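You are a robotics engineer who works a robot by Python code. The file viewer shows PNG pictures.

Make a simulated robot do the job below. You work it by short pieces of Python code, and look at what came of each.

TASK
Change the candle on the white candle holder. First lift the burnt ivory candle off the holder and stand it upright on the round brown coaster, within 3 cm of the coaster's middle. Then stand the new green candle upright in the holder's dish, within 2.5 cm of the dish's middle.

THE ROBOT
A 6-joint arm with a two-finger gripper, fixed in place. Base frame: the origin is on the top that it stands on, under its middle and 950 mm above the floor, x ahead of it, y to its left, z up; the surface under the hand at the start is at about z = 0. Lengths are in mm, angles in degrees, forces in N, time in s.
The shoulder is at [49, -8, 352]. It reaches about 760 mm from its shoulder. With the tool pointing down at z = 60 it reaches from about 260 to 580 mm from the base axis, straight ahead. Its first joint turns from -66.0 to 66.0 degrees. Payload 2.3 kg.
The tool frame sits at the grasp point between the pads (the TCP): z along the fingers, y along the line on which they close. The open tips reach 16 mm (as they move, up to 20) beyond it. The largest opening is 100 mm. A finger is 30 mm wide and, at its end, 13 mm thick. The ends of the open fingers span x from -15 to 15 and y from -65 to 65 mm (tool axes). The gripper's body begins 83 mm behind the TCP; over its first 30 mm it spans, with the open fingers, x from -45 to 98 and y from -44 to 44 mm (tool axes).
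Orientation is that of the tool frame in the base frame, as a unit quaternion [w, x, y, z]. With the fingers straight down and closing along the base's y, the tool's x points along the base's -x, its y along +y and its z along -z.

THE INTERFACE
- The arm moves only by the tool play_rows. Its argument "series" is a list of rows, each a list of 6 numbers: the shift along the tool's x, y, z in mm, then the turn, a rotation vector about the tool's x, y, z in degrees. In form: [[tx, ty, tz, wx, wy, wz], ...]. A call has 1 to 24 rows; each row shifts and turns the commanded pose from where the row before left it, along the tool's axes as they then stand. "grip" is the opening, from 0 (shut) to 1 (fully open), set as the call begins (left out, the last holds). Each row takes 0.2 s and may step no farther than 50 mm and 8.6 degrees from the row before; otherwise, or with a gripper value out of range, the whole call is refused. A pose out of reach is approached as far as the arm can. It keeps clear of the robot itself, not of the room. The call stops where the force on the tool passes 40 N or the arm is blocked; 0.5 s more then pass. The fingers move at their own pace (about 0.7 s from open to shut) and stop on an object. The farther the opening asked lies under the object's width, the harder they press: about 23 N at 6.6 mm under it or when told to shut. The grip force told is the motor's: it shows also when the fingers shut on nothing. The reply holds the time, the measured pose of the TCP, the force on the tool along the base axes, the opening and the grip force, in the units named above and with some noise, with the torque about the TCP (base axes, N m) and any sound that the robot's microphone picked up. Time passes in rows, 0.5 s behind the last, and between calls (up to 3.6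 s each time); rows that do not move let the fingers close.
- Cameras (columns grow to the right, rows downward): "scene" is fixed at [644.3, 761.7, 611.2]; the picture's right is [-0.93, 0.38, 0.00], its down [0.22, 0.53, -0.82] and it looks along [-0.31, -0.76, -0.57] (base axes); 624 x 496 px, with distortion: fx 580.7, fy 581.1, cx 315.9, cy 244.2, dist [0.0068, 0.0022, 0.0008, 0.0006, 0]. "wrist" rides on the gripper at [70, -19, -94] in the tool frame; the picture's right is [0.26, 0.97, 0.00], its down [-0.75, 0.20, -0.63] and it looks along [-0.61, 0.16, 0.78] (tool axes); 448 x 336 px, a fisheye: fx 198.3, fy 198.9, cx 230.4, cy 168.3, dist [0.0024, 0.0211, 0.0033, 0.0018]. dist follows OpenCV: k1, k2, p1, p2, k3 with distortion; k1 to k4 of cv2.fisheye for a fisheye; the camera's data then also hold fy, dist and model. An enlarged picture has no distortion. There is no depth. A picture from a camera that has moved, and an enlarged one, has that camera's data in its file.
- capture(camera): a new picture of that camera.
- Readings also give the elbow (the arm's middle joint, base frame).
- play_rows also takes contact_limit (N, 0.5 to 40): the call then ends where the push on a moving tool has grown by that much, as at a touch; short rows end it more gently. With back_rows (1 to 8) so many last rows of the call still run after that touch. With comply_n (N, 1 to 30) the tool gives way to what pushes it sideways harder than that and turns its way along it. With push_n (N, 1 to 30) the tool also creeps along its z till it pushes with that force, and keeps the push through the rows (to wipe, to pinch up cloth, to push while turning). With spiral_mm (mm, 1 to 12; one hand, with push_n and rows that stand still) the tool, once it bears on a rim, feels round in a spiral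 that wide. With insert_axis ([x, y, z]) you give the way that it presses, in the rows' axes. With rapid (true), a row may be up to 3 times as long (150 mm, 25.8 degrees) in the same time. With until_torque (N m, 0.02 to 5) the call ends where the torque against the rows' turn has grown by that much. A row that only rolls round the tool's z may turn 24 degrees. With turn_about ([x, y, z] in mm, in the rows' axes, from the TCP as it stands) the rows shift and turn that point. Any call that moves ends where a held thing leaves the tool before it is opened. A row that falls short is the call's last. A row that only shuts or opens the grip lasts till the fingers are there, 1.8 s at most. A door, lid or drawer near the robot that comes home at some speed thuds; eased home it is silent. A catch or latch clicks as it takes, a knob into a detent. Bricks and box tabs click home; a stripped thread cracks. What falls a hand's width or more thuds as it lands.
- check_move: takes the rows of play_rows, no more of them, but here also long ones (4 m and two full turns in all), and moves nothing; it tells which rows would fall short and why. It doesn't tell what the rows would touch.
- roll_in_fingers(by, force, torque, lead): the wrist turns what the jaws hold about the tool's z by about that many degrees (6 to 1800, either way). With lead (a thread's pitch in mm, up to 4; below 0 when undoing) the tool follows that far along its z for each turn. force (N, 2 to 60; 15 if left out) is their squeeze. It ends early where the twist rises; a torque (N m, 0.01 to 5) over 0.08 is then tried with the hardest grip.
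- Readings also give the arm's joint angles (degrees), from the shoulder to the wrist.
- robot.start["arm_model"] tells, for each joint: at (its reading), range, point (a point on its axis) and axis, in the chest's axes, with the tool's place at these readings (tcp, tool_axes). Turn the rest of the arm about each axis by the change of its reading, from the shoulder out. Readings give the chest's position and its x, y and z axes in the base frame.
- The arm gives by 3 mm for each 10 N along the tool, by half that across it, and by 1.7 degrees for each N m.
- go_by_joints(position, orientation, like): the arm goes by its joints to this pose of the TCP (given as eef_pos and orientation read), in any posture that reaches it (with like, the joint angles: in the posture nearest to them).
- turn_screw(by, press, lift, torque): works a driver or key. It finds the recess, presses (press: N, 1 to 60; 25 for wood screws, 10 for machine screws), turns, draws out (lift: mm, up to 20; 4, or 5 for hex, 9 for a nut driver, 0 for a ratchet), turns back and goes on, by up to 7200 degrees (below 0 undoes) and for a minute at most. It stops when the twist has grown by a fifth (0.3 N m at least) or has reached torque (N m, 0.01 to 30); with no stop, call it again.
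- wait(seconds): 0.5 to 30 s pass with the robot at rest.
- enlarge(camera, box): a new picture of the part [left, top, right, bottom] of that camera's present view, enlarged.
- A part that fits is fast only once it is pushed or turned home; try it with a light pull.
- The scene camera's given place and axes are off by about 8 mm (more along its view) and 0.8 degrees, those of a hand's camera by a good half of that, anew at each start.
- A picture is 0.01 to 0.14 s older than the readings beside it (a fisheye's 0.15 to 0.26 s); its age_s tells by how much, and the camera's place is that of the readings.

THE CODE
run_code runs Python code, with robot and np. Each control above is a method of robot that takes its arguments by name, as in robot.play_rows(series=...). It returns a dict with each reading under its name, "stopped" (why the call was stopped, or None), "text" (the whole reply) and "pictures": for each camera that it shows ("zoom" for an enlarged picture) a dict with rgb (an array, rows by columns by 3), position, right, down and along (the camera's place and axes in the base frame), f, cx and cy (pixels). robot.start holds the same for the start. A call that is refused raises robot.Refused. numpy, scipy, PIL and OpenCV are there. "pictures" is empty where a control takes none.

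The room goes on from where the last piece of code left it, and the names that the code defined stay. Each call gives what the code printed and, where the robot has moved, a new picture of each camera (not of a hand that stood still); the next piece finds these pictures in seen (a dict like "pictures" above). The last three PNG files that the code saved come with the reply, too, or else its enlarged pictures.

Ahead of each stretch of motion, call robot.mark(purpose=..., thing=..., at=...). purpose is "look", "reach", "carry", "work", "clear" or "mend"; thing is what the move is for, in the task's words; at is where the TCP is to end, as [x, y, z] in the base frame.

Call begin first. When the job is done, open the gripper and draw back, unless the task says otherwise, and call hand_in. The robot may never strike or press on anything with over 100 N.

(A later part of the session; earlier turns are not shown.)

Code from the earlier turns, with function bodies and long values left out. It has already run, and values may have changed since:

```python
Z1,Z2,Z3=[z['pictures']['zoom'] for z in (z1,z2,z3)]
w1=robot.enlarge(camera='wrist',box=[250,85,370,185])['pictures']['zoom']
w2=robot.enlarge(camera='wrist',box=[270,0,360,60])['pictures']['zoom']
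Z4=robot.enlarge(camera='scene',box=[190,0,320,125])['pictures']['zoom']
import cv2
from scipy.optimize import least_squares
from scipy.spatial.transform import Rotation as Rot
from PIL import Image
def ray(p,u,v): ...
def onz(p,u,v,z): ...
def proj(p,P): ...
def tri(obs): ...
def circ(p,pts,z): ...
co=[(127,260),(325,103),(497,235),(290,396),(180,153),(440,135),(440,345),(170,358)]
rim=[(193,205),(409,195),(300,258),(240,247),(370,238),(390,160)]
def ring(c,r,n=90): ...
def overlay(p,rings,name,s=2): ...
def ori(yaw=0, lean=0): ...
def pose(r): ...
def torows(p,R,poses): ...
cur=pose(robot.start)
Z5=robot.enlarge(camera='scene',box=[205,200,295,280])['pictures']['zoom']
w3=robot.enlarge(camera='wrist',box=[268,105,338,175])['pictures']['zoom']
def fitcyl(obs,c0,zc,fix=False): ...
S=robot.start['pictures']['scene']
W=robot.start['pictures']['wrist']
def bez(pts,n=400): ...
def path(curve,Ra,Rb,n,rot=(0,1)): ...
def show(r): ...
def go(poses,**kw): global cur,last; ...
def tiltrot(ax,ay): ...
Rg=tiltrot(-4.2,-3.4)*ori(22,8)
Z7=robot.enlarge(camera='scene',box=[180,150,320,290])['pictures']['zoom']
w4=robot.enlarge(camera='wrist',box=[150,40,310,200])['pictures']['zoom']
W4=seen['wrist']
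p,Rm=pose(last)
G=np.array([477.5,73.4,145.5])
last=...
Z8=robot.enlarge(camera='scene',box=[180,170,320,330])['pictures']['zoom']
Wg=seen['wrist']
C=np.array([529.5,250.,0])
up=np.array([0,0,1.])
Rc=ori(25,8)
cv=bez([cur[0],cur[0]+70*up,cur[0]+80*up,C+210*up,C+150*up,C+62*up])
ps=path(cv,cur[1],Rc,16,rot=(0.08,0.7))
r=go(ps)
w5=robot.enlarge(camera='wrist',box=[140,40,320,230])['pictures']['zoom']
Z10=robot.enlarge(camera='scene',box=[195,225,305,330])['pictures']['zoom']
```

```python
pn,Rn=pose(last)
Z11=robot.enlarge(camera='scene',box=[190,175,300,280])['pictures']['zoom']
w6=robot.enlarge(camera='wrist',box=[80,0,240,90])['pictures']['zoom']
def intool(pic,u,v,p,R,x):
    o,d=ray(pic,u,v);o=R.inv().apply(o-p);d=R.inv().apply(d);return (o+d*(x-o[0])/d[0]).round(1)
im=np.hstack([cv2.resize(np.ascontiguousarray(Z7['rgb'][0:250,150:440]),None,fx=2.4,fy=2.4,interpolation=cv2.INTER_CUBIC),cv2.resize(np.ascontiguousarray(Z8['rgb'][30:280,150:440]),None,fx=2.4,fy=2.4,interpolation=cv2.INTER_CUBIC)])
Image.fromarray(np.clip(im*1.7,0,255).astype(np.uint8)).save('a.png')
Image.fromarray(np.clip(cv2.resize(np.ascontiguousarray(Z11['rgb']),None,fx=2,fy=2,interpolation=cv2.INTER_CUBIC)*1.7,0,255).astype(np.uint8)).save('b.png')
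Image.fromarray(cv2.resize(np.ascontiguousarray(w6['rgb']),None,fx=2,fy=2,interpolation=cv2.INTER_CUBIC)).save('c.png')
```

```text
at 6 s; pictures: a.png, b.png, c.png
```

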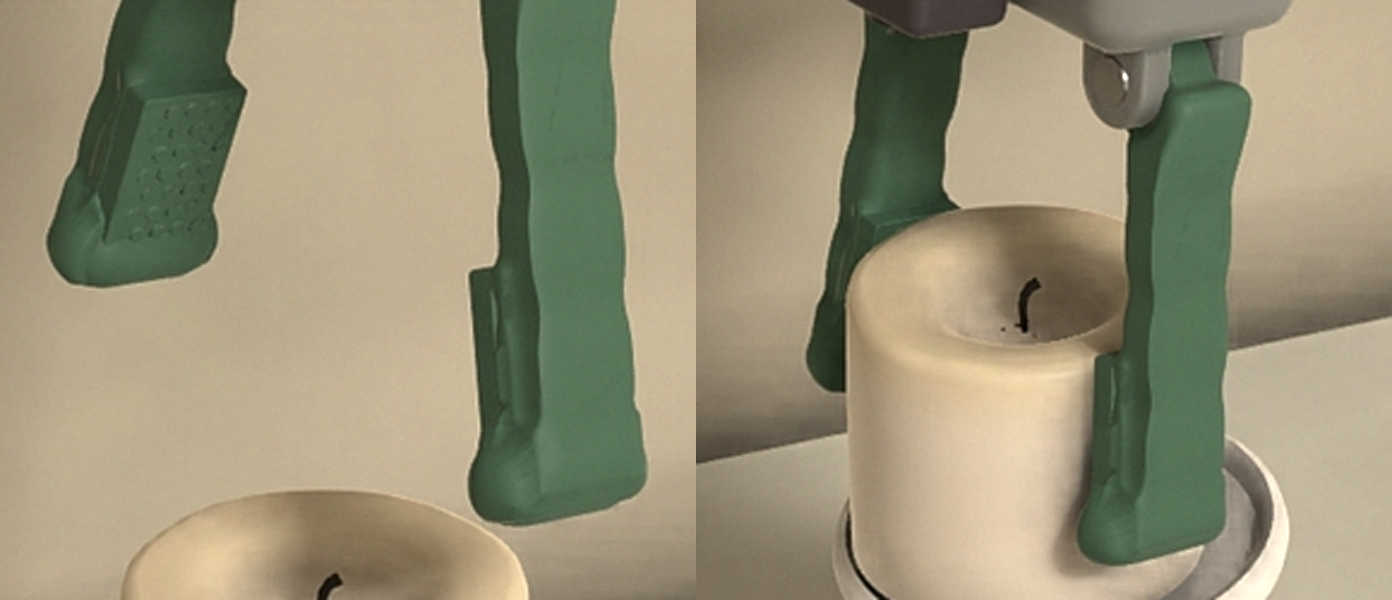

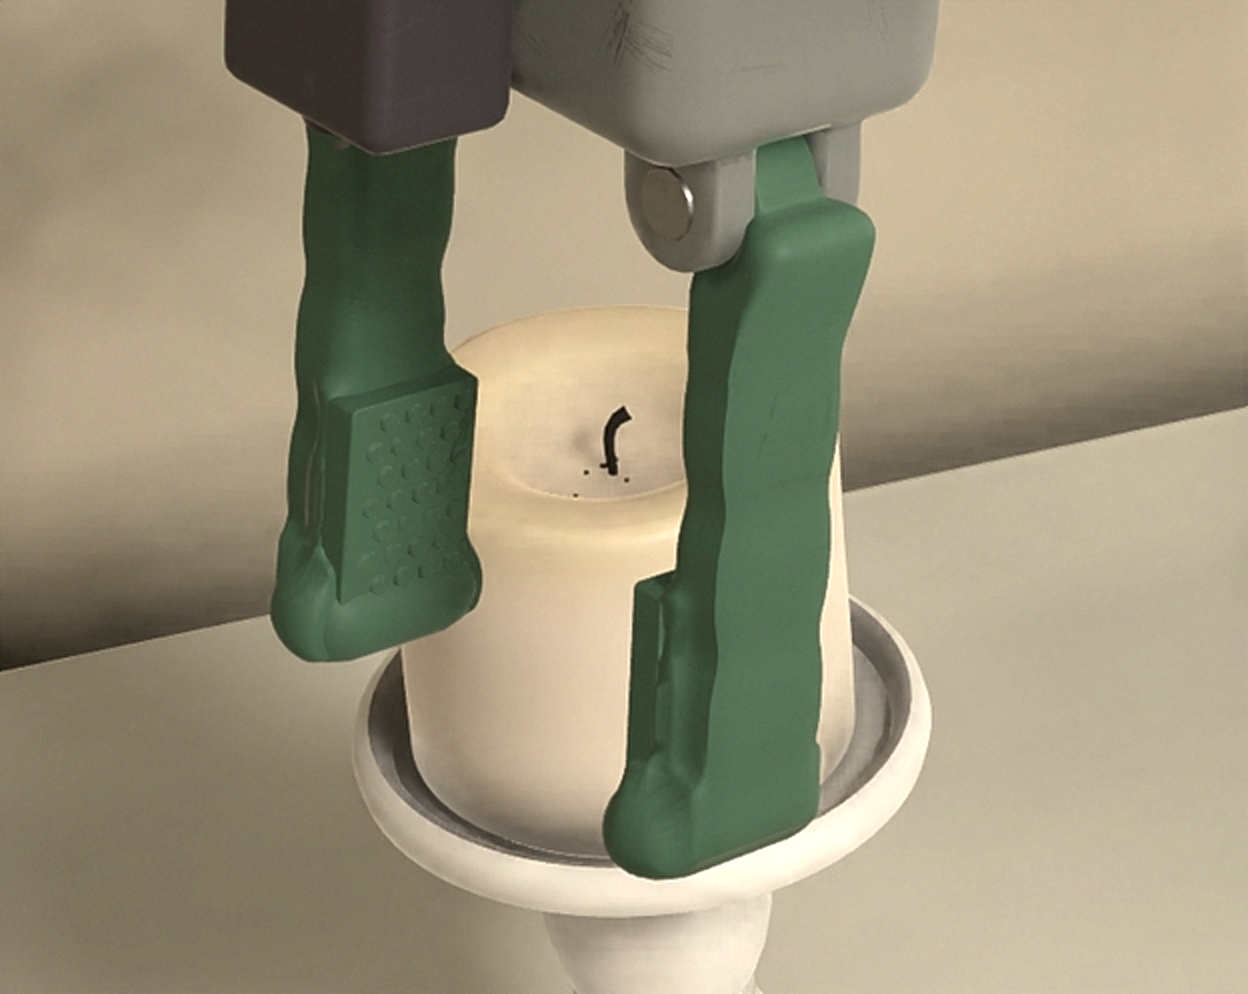

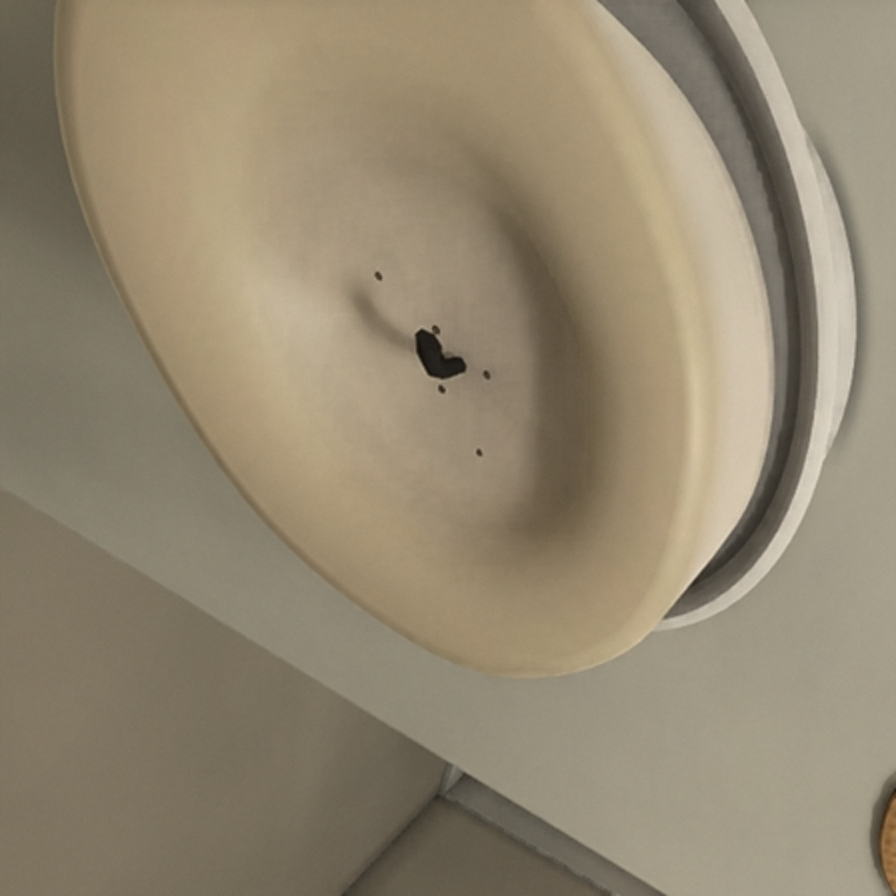

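```python
for x in (-11,-12.5):
    print('x',x)
    print(' 55: far heel',intool(Z11,353/2,411/2,pn,Rn,x),'far toe',intool(Z11,339/2,602/2,pn,Rn,x),'near heel',intool(Z11,635/2,584/2,pn,Rn,x),'near toe',intool(Z11,630/2,760/2,pn,Rn,x), 'far heel other',intool(Z11,477/2,377/2,pn,Rn,-x))
W5=seen['wrist']
print('wrist 55',[intool(w5,u,v,pn,Rn,11) for u,v in [(109,371),(113,318),(138,240),(340,362),(327,300)]])
print('wick',tri([(Z11,613/2,472/2),(w6,455/2,366/2)]))
print('heel tri', [Rn.inv().apply(tri([(Z11,477/2,377/2),(w5,u,v)])[0]-pn).round(1) for u,v in [(113,318)]],tri([(Z11,477/2,377/2),(w5,113,318)])[1])
print('heel tri2', Rn.inv().apply(tri([(Z11,353/2,411/2),(w5,109,371)])[0]-pn).round(1),tri([(Z11,353/2,411/2),(w5,109,371)])[1])
print('heel tri3', Rn.inv().apply(tri([(Z11,635/2,584/2),(w5,309,407)])[0]-pn).round(1),tri([(Z11,635/2,584/2),(w5,309,407)])[1])
print('holder base',circ(Z10,[(184,375),(310,459),(450,366),(230,440),(410,428),(225,305),(410,297)],6))
print('coaster',[circ(w5,[(315,119),(373,172),(300,239),(241,188),(265,137),(352,217)],z) for z in (3,6,9)])
Rr=[((475,69.5,160),34.3),((475,69.5,107),34.3),((473,69.3,110),44.4)]
overlay(Z11,Rr,'a.png');overlay(w6,Rr,'b.png');overlay(w5,Rr,'c.png')
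```

```text
x -11
 55: far heel [-11.  -36.1 -20.4] far toe [-11.  -37.4   9. ] near heel [-11.   21.9 -19.6] near toe [-11.   23.3   5.6] far heel other [ 11.  -37.1 -19.5]
x -12.5
 55: far heel [-12.5 -34.3 -21.6] far toe [-12.5 -35.6   7.7] near heel [-12.5  23.6 -20.7] near toe [-12.5  24.9   4.4] far heel other [ 12.5 -38.9 -18.4]
wrist 55 [array([ 11. , -26. , -46.1]), array([ 11. , -28.5, -31.2]), array([ 11. , -29.1,   3.7]), array([ 11. ,  25.3, -31.1]), array([11. , 27.6, -5.6])]
wick (array([475.2,  75.1, 157.4]), [1.1, 1.1])
heel tri [array([  4.7, -29.6, -24.1])] [0.0, 0.0]
heel tri2 [-15.7 -29.6 -23.8] [0.6, 0.6]
heel tri3 [-16.3  29.2 -23.9] [0.9, 0.9]
holder base (array([472.8,  66.9,  45.8]), np.float64(1.2))
coaster [(array([528.8, 257.1,  50.5]), np.float64(0.5)), (array([527.8, 255.5,  49.9]), np.float64(0.5)), (array([526.7, 254. ,  49.4]), np.float64(0.5))]
at 6 s; pictures: a.png, b.png, c.png
```

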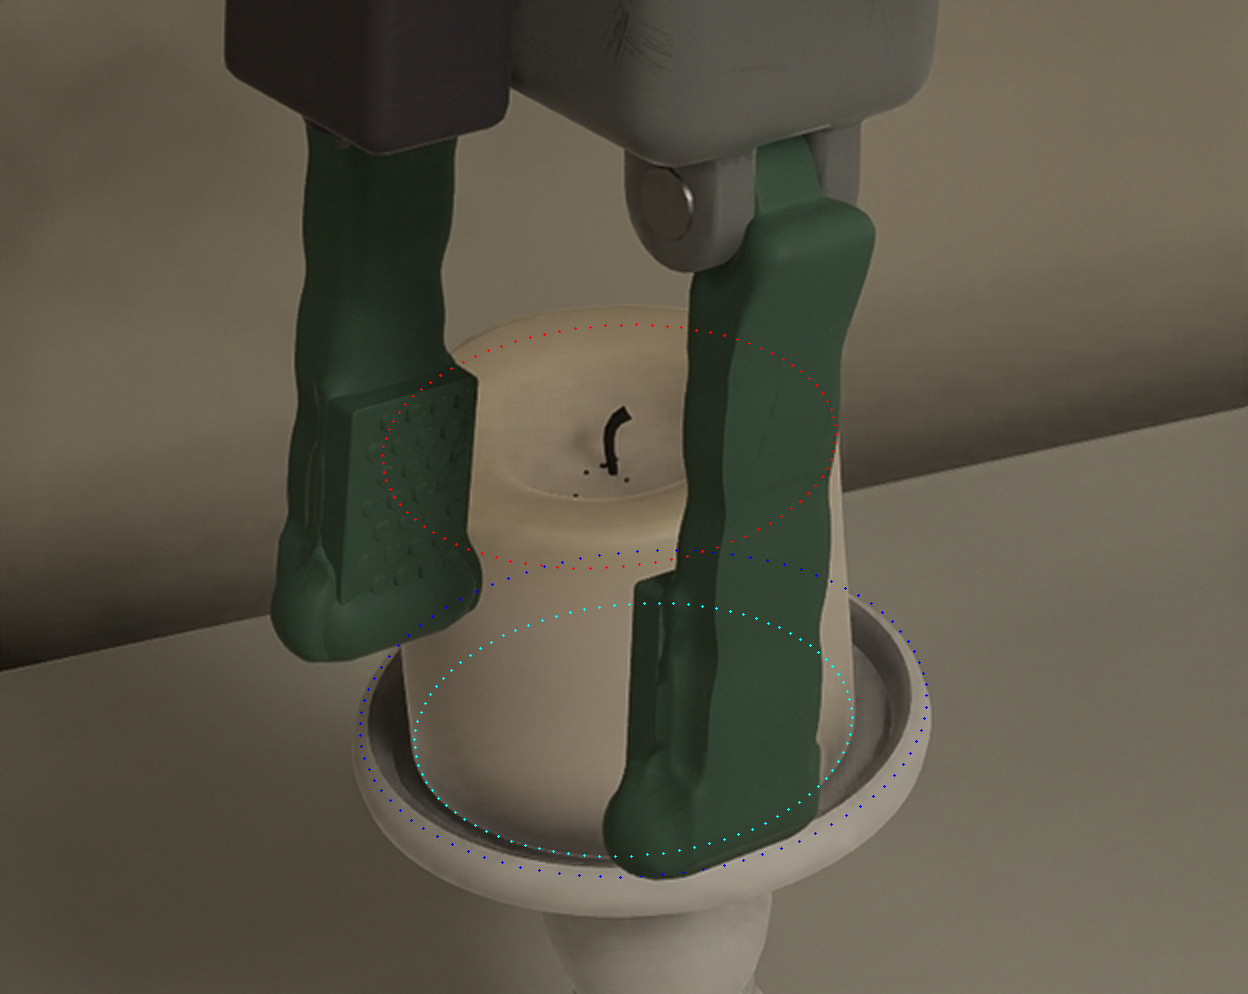

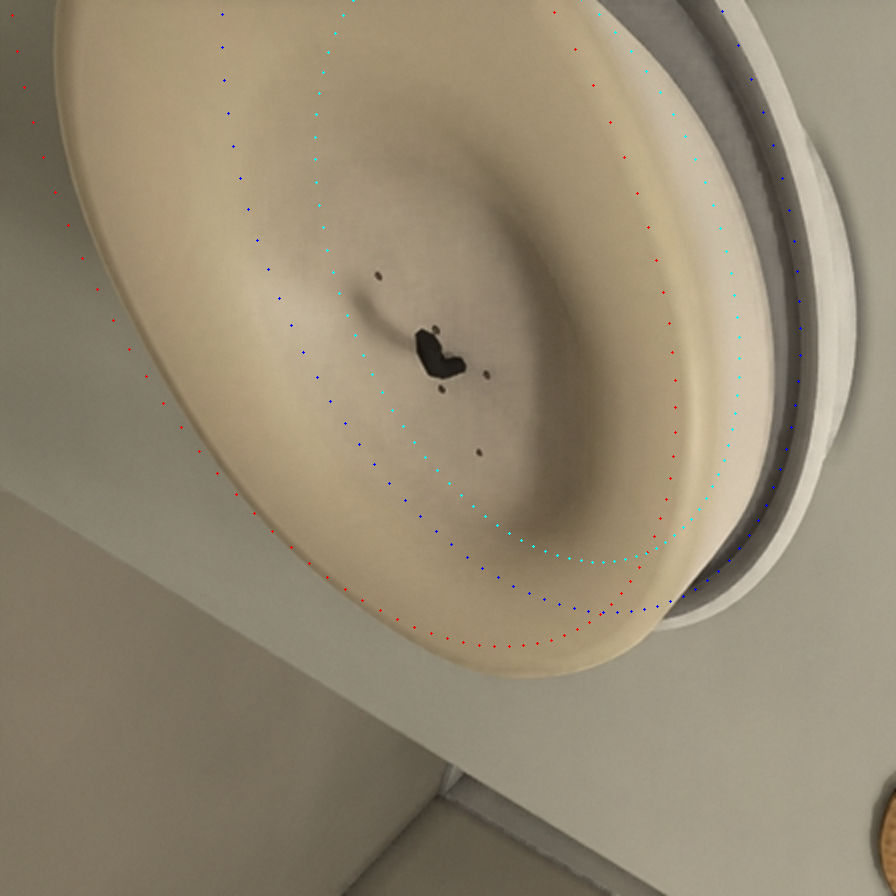

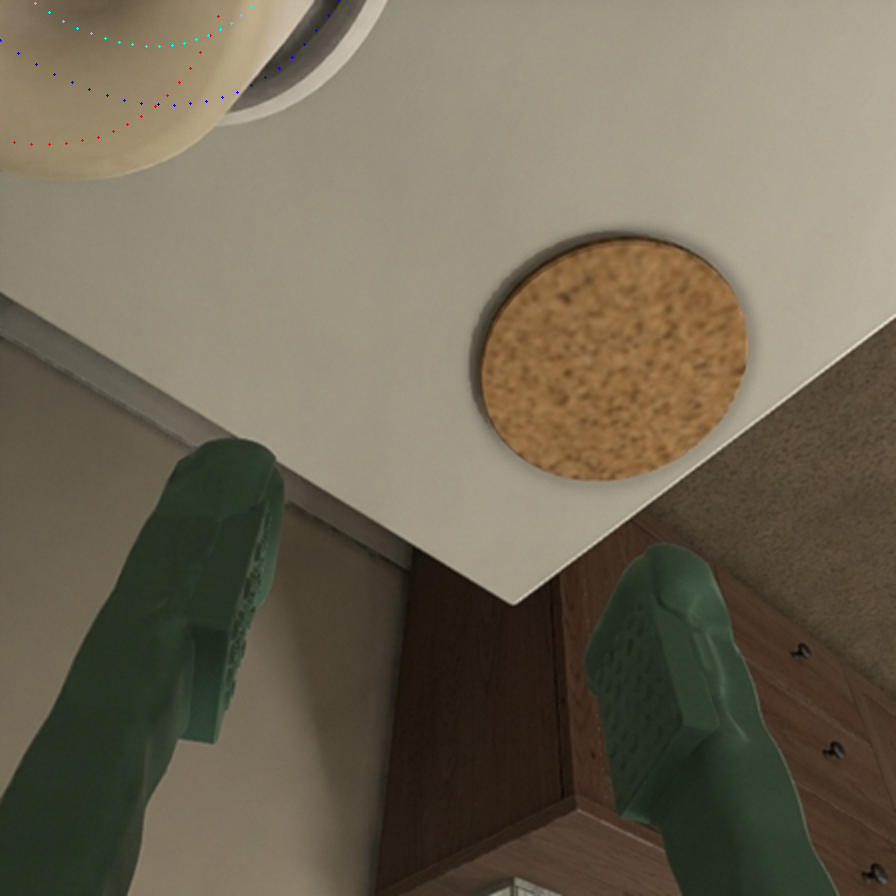

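```python
p0,Rs=pose(robot.start); p1,R1=p,Rm
pg,Rgm=pose({'eef_pos':[477.3,73.4,145.7],'orientation':[0.11,-0.19,0.975,0.035]})
p1,R1=pose({'eef_pos':[464.7,63.4,212.3],'orientation':[0.108,-0.186,0.976,0.034]})
def isscene(pic): return abs(pic['position'][1]-761.7)<1
def corr(pic,X):
    d=X[0:6] if isscene(pic) else X[6:12]
    M=np.stack([pic['right'],pic['down'],pic['along']],1)
    M2=M@Rot.from_rotvec(d[3:],degrees=True).as_matrix()
    q=dict(pic);q['position']=np.array(pic['position'])+M@d[:3];q['right'],q['down'],q['along']=M2.T
    return q
pts={'A':([651,308,0],[(S,166,464,1.5),(w1,250,410,2),(w4,316,381,2),(w5,257,302,2)]),
 'B':([647,-135,0],[(S,123,259,1.5),(W,183,157,1.5),(W4,89,82,1.5),(Wg,62,94,1.5),(W5,46,44,1.5)]),
 'wick0':([478,72,157],[(Z1,284,104,2),(w1,175,314,3),(w4,231,265,3)]),
 'wick1':([475,75,157],[(Z11,306.5,236,2),(w6,227.5,183,4)]),
 'green':([257,26,77],[(Z2,302,160,2),(w2,224,136,4)])}
names=list(pts)
coobs=[(Z3,co),(w1,[(300,248),(342,285),(310,328),(255,348),(255,261),(331,260)]),(w4,[(385,239),(436,275),(355,332),(410,312),(335,255)]),(w5,[(315,119),(373.5,172),(300,239.5),(241,188),(265,137),(352,217)])]
heel55=[(Z11,176.5,205.5,-1,-1,pn,Rn),(Z11,238.5,188.5,1,-1,pn,Rn),(Z11,317.5,292,-1,1,pn,Rn),(w5,113.5,315,1,-1,pn,Rn),(w5,107,371,-1,-1,pn,Rn),(w5,309,407,-1,1,pn,Rn),(w5,342,362,1,1,pn,Rn)]
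heel100=[(Z7,210.4,41.7,-1,-1,p1,R1),(Z7,252.5,37.9,1,-1,p1,R1),(Z7,345.8,112.9,-1,1,p1,R1),(Z4,225,258,-1,-1,p0,Rs),(Z4,277,252,1,-1,p0,Rs),(Z4,288,331,-1,1,p0,Rs)]
def res(X):
    o=list(X[0:3]/[5,5,8])+list(X[3:6]/.6)+list(X[6:9]/3)+list(X[9:12]/.35)
    for i,n in enumerate(names):
        P=X[12+3*i:15+3*i]
        for pic,u,v,s in pts[n][1]: o+=list((proj(corr(pic,X),P)[0]-[u,v])/s)
        if n in'AB': o.append((P[2]+.5)/1.)
    k=12+3*len(names);c=X[k:k+4]
    for pic,L in coobs:
        q=corr(pic,X)
        for u,v in L:o.append((np.linalg.norm(onz(q,u,v,c[2])[:2]-c[:2])-c[3])/1.5)
    o.append((c[2]-5)/1.5)
    for H,h in ((heel55,X[k+4:k+7]),(heel100,X[k+7:k+10])):
        for pic,u,v,sx,sy,pp,RR in H:o+=list((proj(corr(pic,X),pp+RR.apply(h*[sx,sy,1]))[0]-[u,v])/3)
    for pic,uv,s,pp,RR in [(Z7,(205,113),-1,p1,R1),(Z7,(383,211),1,p1,R1),(Z4,(247,334),-1,p0,Rs),(Z4,(332,435),1,p0,Rs)]:
        o+=list((proj(corr(pic,X),pp+RR.apply([0,58*s,15.5]))[0]-uv)/5)
    return np.array(o)
X0=np.r_[np.zeros(12),np.concatenate([pts[n][0] for n in names]),529,250,5,50,10.5,29,-22,10.5,45,-22]
sol=least_squares(res,X0,loss='soft_l1');X=sol.x
np.set_printoptions(suppress=True,precision=1)
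print(X[:6],X[6:12]);[print(n,X[12+3*i:15+3*i]) for i,n in enumerate(names)];print(X[27:]);print(sol.fun)
K=lambda pic:corr(pic,X)
for z in (103,106,109):print('rim',z,circ(K(Z1),rim,z),circ(K(w1),[(72,265),(165,185),(230,240),(100,213),(210,201),(85,299)],z),circ(K(w4),[(134,165),(238,62),(342,165),(165,92),(312,92),(327,222),(142,205)],z))
```

```text
[ 4.6 -0.4 -3.8 -0.1  0.1 -0.7] [ 0.3 -5.9 -0.4 -0.   0.3 -0.2]
A [645.7 313.7  -0.4]
B [ 643.4 -130.2   -0.8]
wick0 [472.9  72.2 153.6]
wick1 [471.2  73.5 153.2]
green [251.3  25.   74.4]
[522.8 251.2   4.4  50.1  10.5  29.7 -20.5  10.3  42.9 -21.3]
[ 0.9 -0.1 -0.5 -0.2  0.1 -1.1  0.1 -2.  -0.1 -0.1  0.8 -0.7  0.   0.2
  0.7 -0.3 -0.2  0.3 -0.7 -0.4  0.1  0.3 -0.6 -0.1 -0.  -0.1  0.5  1.3
  0.8 -1.1 -0.6 -0.3  0.4  0.1 -0.4 -0.1 -0.2  0.5  0.   0.  -0.   0.
 -0.1  0.   0.1 -0.1 -0.6  0.1 -0.3 -0.1  0.2  0.  -0.4  0.4  0.6  0.5
 -0.6  0.7  0.3 -0.6  1.   0.3  0.4 -2.5  0.6 -0.8  0.2  0.6 -1.4 -0.9
  0.4 -0.4  0.1 -0.3 -0.  -0.4  1.   0.1  0.4 -0.3  0.2  0.2  0.3  0.1
 -0.3 -0.8 -0.4  0.1 -0.6 -0.3 -0.7  0.1  0.2  0.1 -0.1  0.2  0.1 -0.4
 -0.9 -0.1 -0.9  0.5  0.   0.1  0.1  0.5]
rim 103 (array([467. ,  65.2,  45. ]), np.float64(1.1)) (array([468.9,  71.7,  45.1]), np.float64(1.0)) (array([468.5,  71.3,  44.9]), np.float64(1.0))
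rim 106 (array([468. ,  69.4,  44.8]), np.float64(1.1)) (array([467.5,  70. ,  44.7]), np.float64(1.0)) (array([467.1,  70.3,  44.2]), np.float64(1.0))
rim 109 (array([469.1,  73.5,  44.5]), np.float64(1.1)) (array([466.2,  68.3,  44.2]), np.float64(1.0)) (array([465.7,  69.3,  43.4]), np.float64(1.0))
at 6 s; pictures: none, as the robot has not moved
```

```python
Rg=ori(20,5.5);zg=Rg.apply([0,0,1])
G=np.array([472.5,74,129.5])
pre=G-zg*68
robot.mark(purpose='mend',thing='burnt ivory candle',at=G.tolist())
r=go(path(bez([cur[0],(cur[0]+pre)/2+14*up,pre-zg*22,pre]),cur[1],Rg,7),grip=1.0)
Z12=robot.enlarge(camera='scene',box=[205,195,295,280])['pictures']['zoom']
w7=robot.enlarge(camera='wrist',box=[160,40,310,190])['pictures']['zoom']
```

```text
t: 8.1
eef_pos: [466.2, 74.2, 199.8]
orientation: [0.048, -0.172, 0.984, 0.008]
ft_force: [-0.8, -0.2, 0.3]
moment: [-0.03, -0.02, -0.03]
opening: 99.4
grasp_force: 0.1
joint angles: [-8.4, 40.0, 0.0, 94.5, 1.6, 40.0, -12.6]
elbow: [259.5, 37.1, 561.3]
joints allow a turn about the tool's z of: [180.0, -160.0]
chest position: [-1.2, -0.3, 352.2]
chest axes: [[1.0, 0.0, 0.0], [0.0, 1.0, 0.0], [0.0, 0.0, 1.0]]
at 8 s; pictures: scene, wrist, 036_zoom.png, 037_zoom.png
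```

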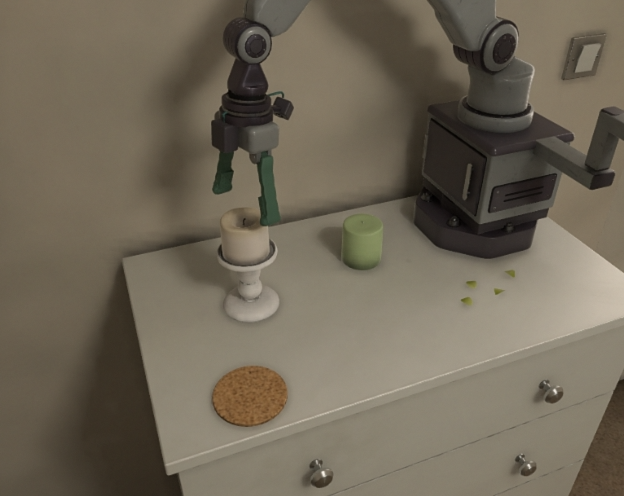

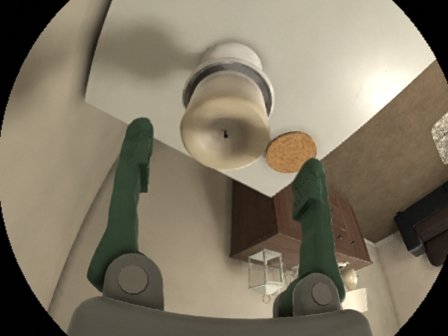

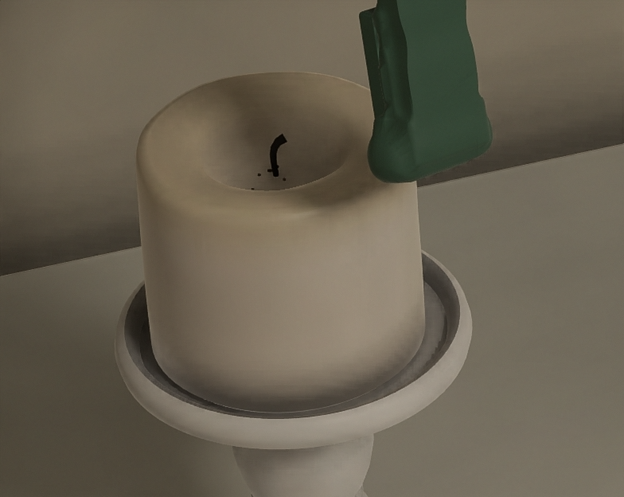

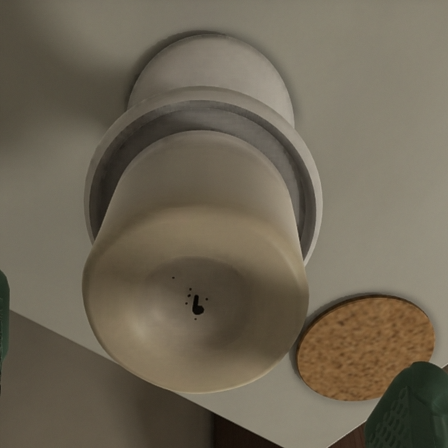

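```python
print(tri([(K(Z12),276,176),(K(w7),195,297),(K(w6),227.5,183)]))
ob=[(K(Z12),137,175),(K(Z12),151,345),(K(Z12),417,190),(K(Z12),424.5,325),(K(w7),116,190),(K(w7),88,258),(K(w7),292,205),(K(w7),306,278)]
print(fitcyl(ob,(471,73),149));print(fitcyl(ob,(471,73),149,True))
Rr=[((471,73,157.5),34.3),((470,73,105),34.3),((467.5,70,106.5),44.4)]
overlay(K(Z12),Rr,'a.png');overlay(K(w7),Rr,'b.png')
print(cur[0])
```

```text
(array([471.4,  71. , 150.4]), [1.1, 1.4, 1.7])
(array([469.7,  69. ,  34.8]), array([-0.2, -0.6]), array([-0.4,  0.3, -0.2,  0.1,  0.2, -0.1,  0.3, -0.2]))
(array([469.7,  69.2,  34.8]), array([0., 0.]), array([-0.4,  0.4, -0.2,  0.2, -0.1,  0.1,  0.4, -0.3]))
[466.4  71.8 197.2]
at 8 s; pictures: a.png, b.png
```

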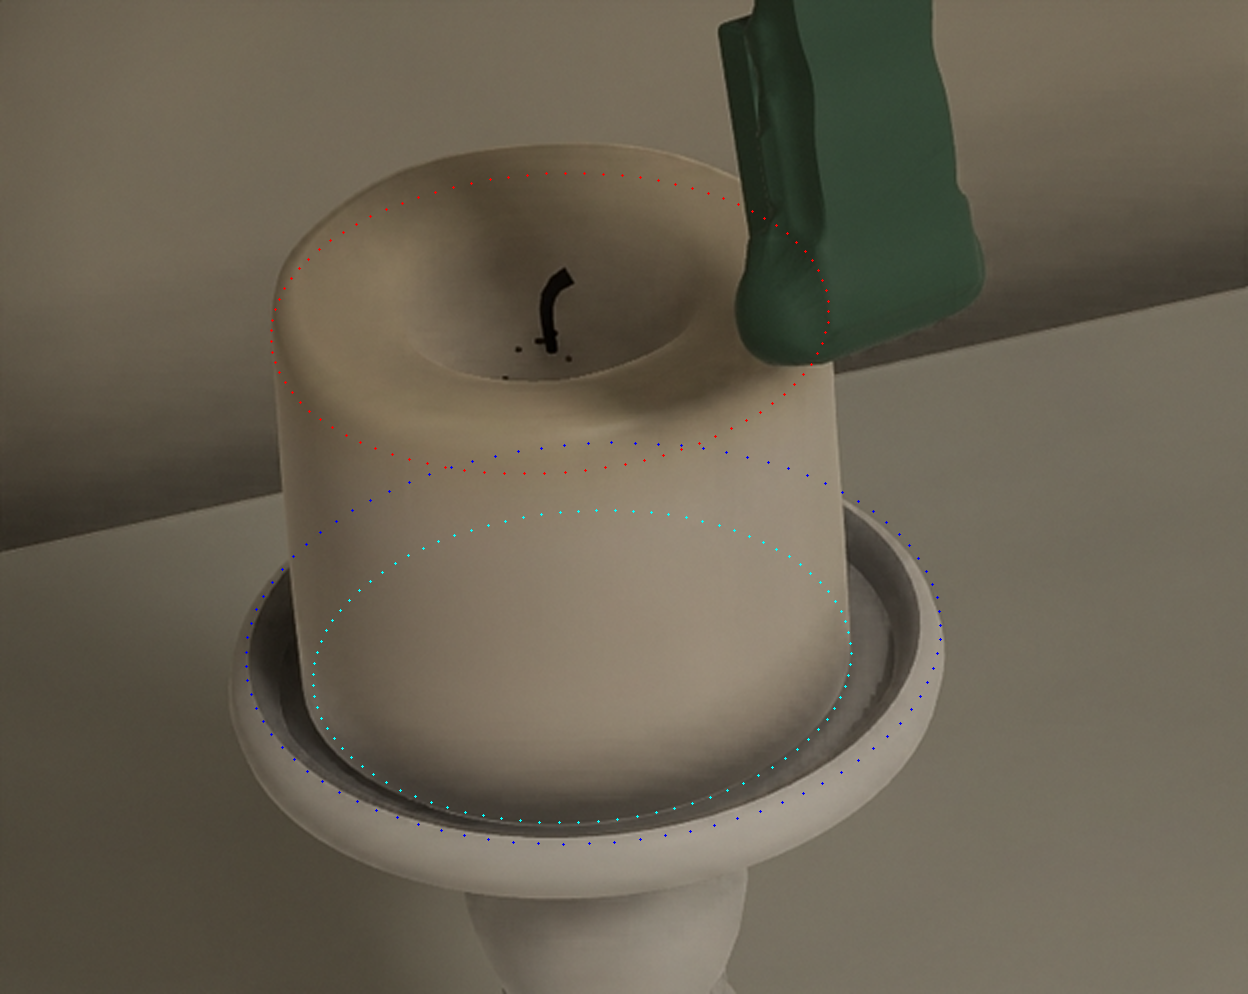

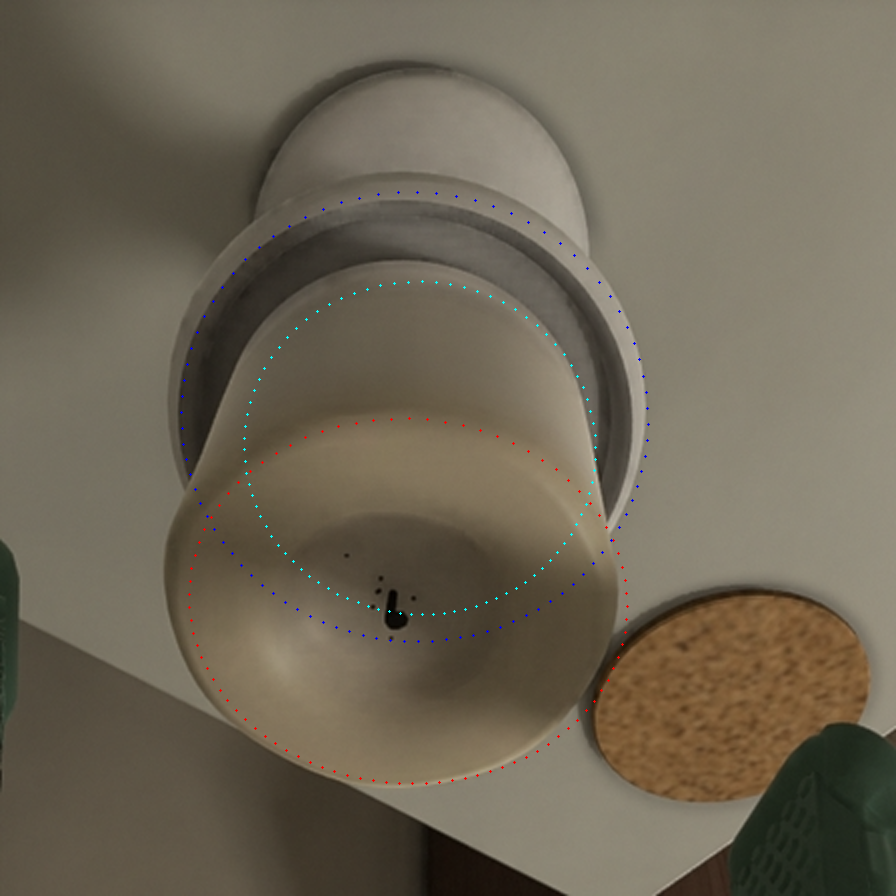

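```python
Mw=lambda pic:np.stack([pic['right'],pic['down'],pic['along']],1)
p2,R2=pose(last)
offs=[RR.inv().apply(pic['position']-pp) for pic,pp,RR in((W,p0,Rs),(w4,p1,R1),(Wg,pg,Rgm),(w7,p2,R2),(w5,pn,Rn))];print(np.array(offs))
off=np.mean(offs[:4],0);Rtc=R2.inv()*Rot.from_matrix(Mw(w7))
def tcp_of(pic):
    RR=Rot.from_matrix(Mw(pic))*Rtc.inv();return pic['position']-RR.apply(off),RR
print(tcp_of(w5)[0],tcp_of(w6)[0],tcp_of(W5)[0],pn)
pnA,RnA=tcp_of(w5);pnB,RnB=tcp_of(w6)
heel55=[(pic,u,v,sx,sy)+((pnB,RnB) if isscene(pic) else (pnA,RnA)) for pic,u,v,sx,sy,_,_ in heel55]
pts['wick1'][1].append((w7,195,297,3));heel100.append((Z12,359,13,-1,1,p2,R2))
sol=least_squares(res,X,loss='soft_l1');X=sol.x
print(X[:6],X[6:12]);[print(n,X[12+3*i:15+3*i]) for i,n in enumerate(names)];print(X[27:]);print(sol.fun)
ob=[(K(Z12),137,175),(K(Z12),151,345),(K(Z12),417,190),(K(Z12),424.5,325),(K(w7),116,190),(K(w7),88,258),(K(w7),292,205),(K(w7),306,278)]
print(fitcyl(ob,(471,73),149,True))
for z in (104,107,110):print('rim inner top',z,circ(K(Z12),[(125,335),(160,393),(285,418),(410,385),(459,315),(440,270)],z),circ(K(w7),[(91,205),(120,135),(207,100),(285,133),(316,205)],z))
```

```text
[[ 70.9 -19.5 -94.4]
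 [ 71.6 -18.2 -95.7]
 [ 71.4 -18.9 -96. ]
 [ 70.9 -21.2 -94.7]
 [ 69.3 -19.  -96.1]]
[506.6 169.2 197.4] [506.6 169.2 197.4] [506.6 169.2 197.4] [504.9 168.  195.9]
[ 2.2 -2.1 -7.1 -0.3  0.2 -0.6] [ 0.5 -4.1 -1.8  0.   0.2 -0.2]
A [647.9 314.6  -0.4]
B [ 644.7 -131.6   -0.8]
wick0 [474.1  73.  154. ]
wick1 [471.9  71.7 151.4]
green [251.3  25.9  73.6]
[524.4 252.2   4.3  50.3  10.6  30.1 -20.   10.9  42.9 -21. ]
[ 0.4 -0.4 -0.9 -0.5  0.3 -1.   0.2 -1.4 -0.6  0.   0.5 -0.6  0.1  0.3
  0.8 -0.2 -0.4  0.2 -0.8 -0.4  0.1  0.1 -1.1 -0.2 -0.2  0.1  0.4  1.5
  0.5 -0.8 -0.5 -0.3  0.2  0.1 -0.3 -0.3 -0.1  0.4 -0.5  0.3 -0.4 -1.
  1.6  0.6  0.1 -0.  -0.1  0.1 -0.5 -0.1 -0.5 -0.2  0.2 -0.2 -0.6  0.4
  0.5  0.3 -0.7  0.8  0.3 -0.7  1.   0.6  0.5 -2.2  0.5 -0.3  0.6  0.4
 -1.5 -0.6  0.5 -0.5 -0.7 -0.5 -0.7 -0.6  0.8  0.3  0.7 -0.1  0.4  0.1
 -0.   0.1 -0.7 -0.5 -0.3  0.3  0.1 -0.3 -0.4  0.4 -0.2  0.4  0.4  0.3
 -0.1 -0.   1.2 -0.8 -0.6 -0.2 -0.5  0.4  0.   0.   0.3  0.5]
(array([470.6,  69.5,  35. ]), array([0., 0.]), array([-0.4,  0.4, -0.4,  0. , -0. ,  0.1,  0.5, -0.2]))
rim inner top 104 (array([469.1,  67.3,  43.2]), np.float64(1.0)) (array([470.,  70.,  44.]), np.float64(0.3))
rim inner top 107 (array([470.1,  71.4,  43. ]), np.float64(0.9)) (array([468.8,  69.2,  43.3]), np.float64(0.3))
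rim inner top 110 (array([471.1,  75.5,  42.7]), np.float64(0.9)) (array([467.5,  68.5,  42.6]), np.float64(0.3))
at 8 s; pictures: none, as the robot has not moved
```

```python
cur=(np.array([466.9,73.4,199.4]),cur[1])
G=np.array([472.0,70.5,128.5])
robot.mark(purpose='mend',thing='burnt ivory candle',at=G.tolist())
r=go(path(bez([cur[0],G-zg*35,G]),cur[1],Rg,6))
if not r['stopped'] and np.linalg.norm(r['ft_force'])<4:
    last=robot.play_rows(series=[[0]*6],grip=0.55);show(last)
Z13=robot.enlarge(camera='scene',box=[200,195,300,290])['pictures']['zoom']
w8=robot.enlarge(camera='wrist',box=[130,70,330,260])['pictures']['zoom']
```

```text
t: 9.8
eef_pos: [470.9, 69.1, 127.1]
orientation: [0.047, -0.174, 0.984, 0.008]
ft_force: [-0.2, 0.0, -0.2]
moment: [-0.01, 0.04, -0.01]
opening: 99.4
grasp_force: 0.1
joint angles: [-7.9, 50.1, 0.0, 94.4, 2.1, 30.0, -13.8]
elbow: [291.6, 41.1, 522.9]
joints allow a turn about the tool's z of: [180.0, -150.0]
chest position: [-1.2, -0.3, 352.2]
chest axes: [[1.0, 0.0, 0.0], [0.0, 1.0, 0.0], [0.0, 0.0, 1.0]]
t: 10.5
eef_pos: [470.9, 69.0, 126.9]
orientation: [0.047, -0.173, 0.984, 0.008]
ft_force: [0.0, 0.2, 0.0]
mean force: [0.05, 0.13, 0.14]
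moment: [-0.03, 0.0, 0.01]
opening: 76.0
grasp_force: 23.1
joint angles: [-7.9, 50.2, 0.0, 94.4, 2.1, 30.0, -13.8]
elbow: [291.6, 41.1, 522.9]
joints allow a turn about the tool's z of: [180.0, -150.0]
chest position: [-1.2, -0.3, 352.2]
chest axes: [[1.0, 0.0, 0.0], [0.0, 1.0, 0.0], [0.0, 0.0, 1.0]]
at 11 s; pictures: scene, wrist, 042_zoom.png, 043_zoom.png
```

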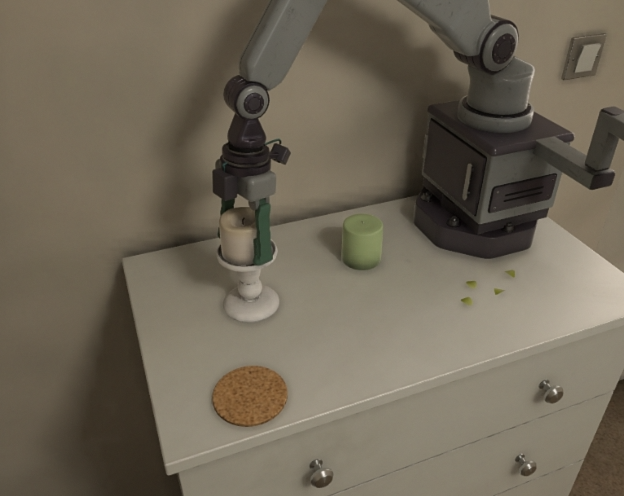

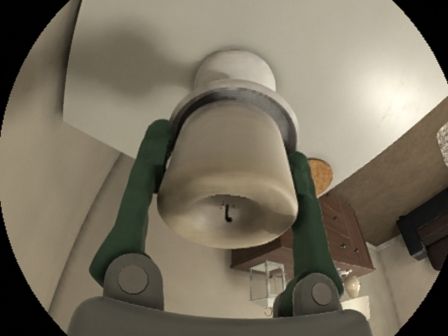

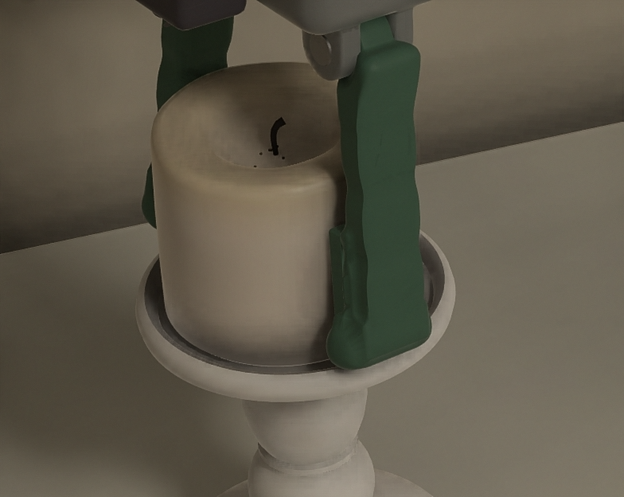

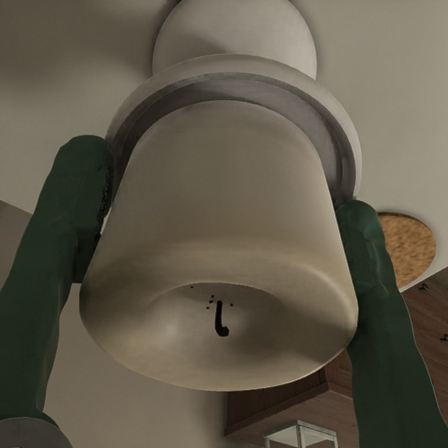

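```python
cur=(np.array([470.9,69.05,127.0]),cur[1]);Giv=cur[0].copy()
C=np.array([524.5,252.3,0])
robot.mark(purpose='carry',thing='burnt ivory candle',at=[524.5,252.3,31])
r=go(path(bez([cur[0],cur[0]+28*up]),cur[1],cur[1],5))
Z14=robot.enlarge(camera='scene',box=[200,180,300,290])['pictures']['zoom']
w9=robot.enlarge(camera='wrist',box=[130,70,330,260])['pictures']['zoom']
```

```text
t: 11.9
eef_pos: [471.2, 70.2, 156.4]
orientation: [0.048, -0.173, 0.984, 0.008]
ft_force: [-0.3, 0.0, -1.7]
moment: [0.02, -0.02, -0.01]
opening: 76.0
grasp_force: 23.0
joint angles: [-8.0, 46.1, 0.0, 94.2, 1.8, 34.2, -13.5]
elbow: [280.4, 39.0, 538.3]
joints allow a turn about the tool's z of: [180.0, -160.0]
chest position: [-1.2, -0.3, 352.2]
chest axes: [[1.0, 0.0, 0.0], [0.0, 1.0, 0.0], [0.0, 0.0, 1.0]]
at 12 s; pictures: scene, wrist, 047_zoom.png, 048_zoom.png
```

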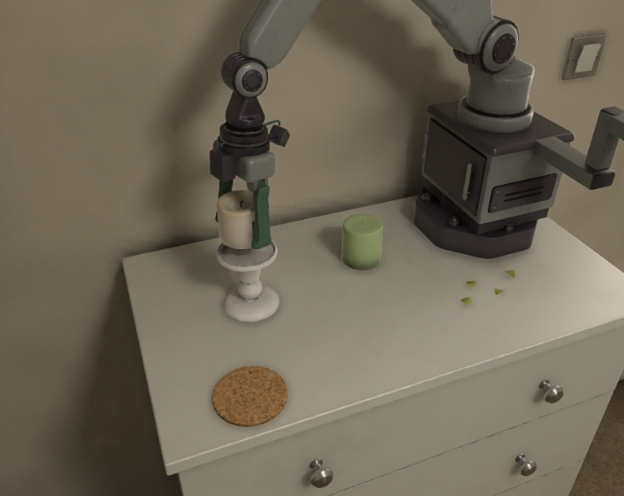

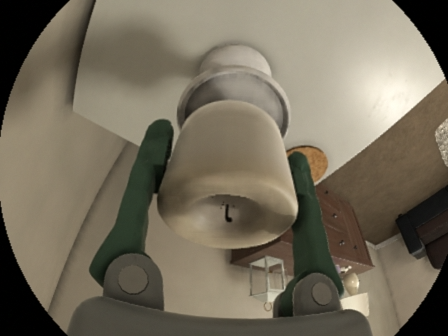

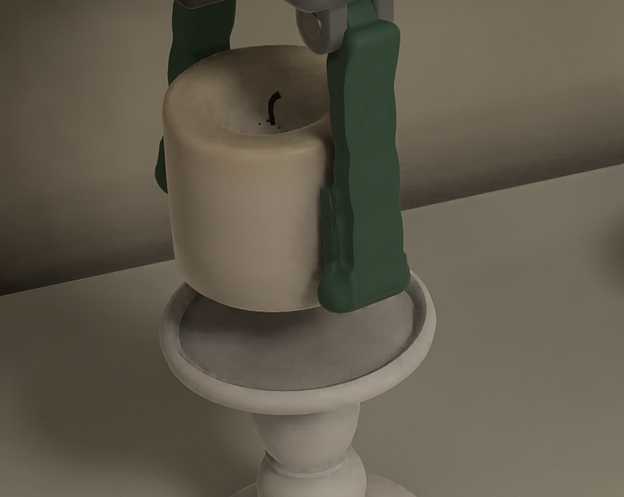

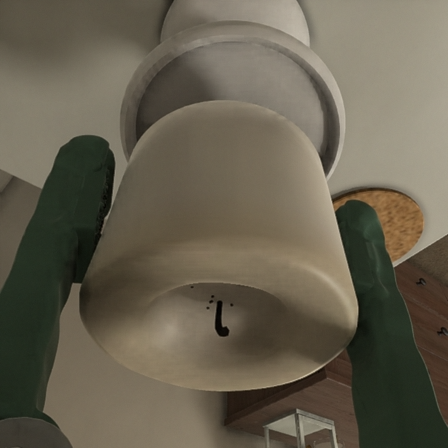

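```python
cur=(np.array([471.1,69.8,156.0]),cur[1])
Rc=ori(26,5.5)
mid=(cur[0]+C)/2;mid[2]=175
cv=bez([cur[0],cur[0]+[4,14,14],mid,C+175*up,C+120*up,C+42*up])
ps=path(cv,cur[1],Rc,13)
print(np.array([p for p,_ in ps]).round(0))
robot.mark(purpose='carry',thing='burnt ivory candle',at=[524.5,252.3,31])
r=go(ps)
Z15=robot.enlarge(camera='scene',box=[185,310,315,435])['pictures']['zoom']
w10=robot.enlarge(camera='wrist',box=[130,50,330,240])['pictures']['zoom']
```

```text
[[472.  73. 158.]
 [475.  84. 162.]
 [480. 102. 166.]
 [487. 126. 168.]
 [496. 154. 167.]
 [505. 185. 163.]
 [514. 215. 151.]
 [520. 238. 129.]
 [523. 248. 102.]
 [524. 252.  77.]
 [524. 252.  58.]
 [524. 252.  46.]
 [524. 252.  42.]]
t: 15.0
eef_pos: [525.4, 251.6, 41.8]
orientation: [0.047, -0.224, 0.973, 0.012]
ft_force: [-0.2, 0.9, -1.6]
moment: [0.0, 0.0, 0.0]
opening: 76.0
grasp_force: 22.8
joint angles: [-25.6, 81.4, 0.0, 43.3, 0.2, 49.9, -0.5]
elbow: [312.8, 150.9, 370.4]
joints allow a turn about the tool's z of: [170.0, -170.0]
chest position: [-1.2, -0.3, 352.2]
chest axes: [[1.0, 0.0, 0.0], [0.0, 1.0, 0.0], [0.0, 0.0, 1.0]]
at 15 s; pictures: scene, wrist, 052_zoom.png, 053_zoom.png
```

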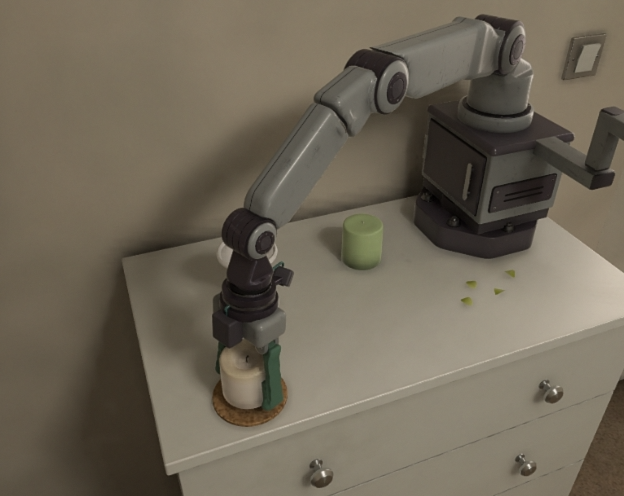

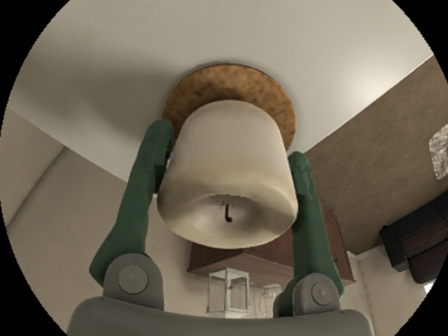

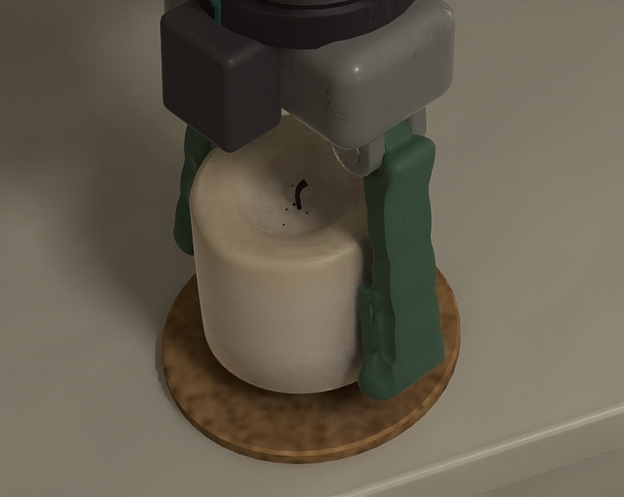

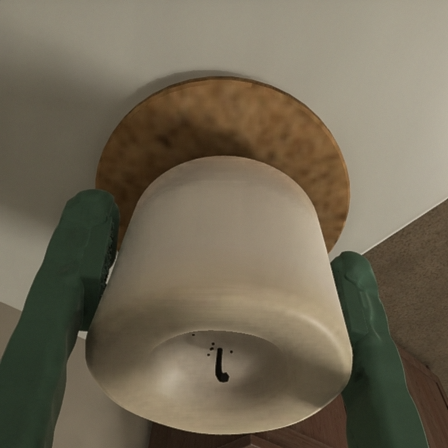

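```python
print(circ(K(w10),[(98,178),(130,115),(220,79),(310,118),(348,200)],4.5))
robot.mark(purpose='carry',thing='burnt ivory candle',at=[524.5,252.3,31])
r=go([(cur[0]-d*up,cur[1]) for d in (3,6,8,10,11.5,13,14.5)],contact_limit=2.5)
Z16=robot.enlarge(camera='scene',box=[185,310,315,435])['pictures']['zoom']
```

```text
(array([523.9, 248.3,  50. ]), np.float64(0.8))
t: 16.9
eef_pos: [525.9, 251.6, 29.9]
orientation: [0.046, -0.224, 0.973, 0.011]
ft_force: [0.1, 0.0, -2.5]
moment: [0.05, 0.0, -0.01]
opening: 76.0
grasp_force: 23.0
joint angles: [-25.5, 83.6, 0.0, 41.2, 0.2, 49.8, -0.6]
elbow: [313.9, 151.9, 359.1]
joints allow a turn about the tool's z of: [170.0, -170.0]
chest position: [-1.2, -0.3, 352.2]
chest axes: [[1.0, 0.0, 0.0], [0.0, 1.0, 0.0], [0.0, 0.0, 1.0]]
stopped in row 7: the force on the tool changed by as much as was asked; the commanded pose now lies on the row's line, as far along as the tool got
at 17 s; pictures: scene, wrist, 057_zoom.png
```

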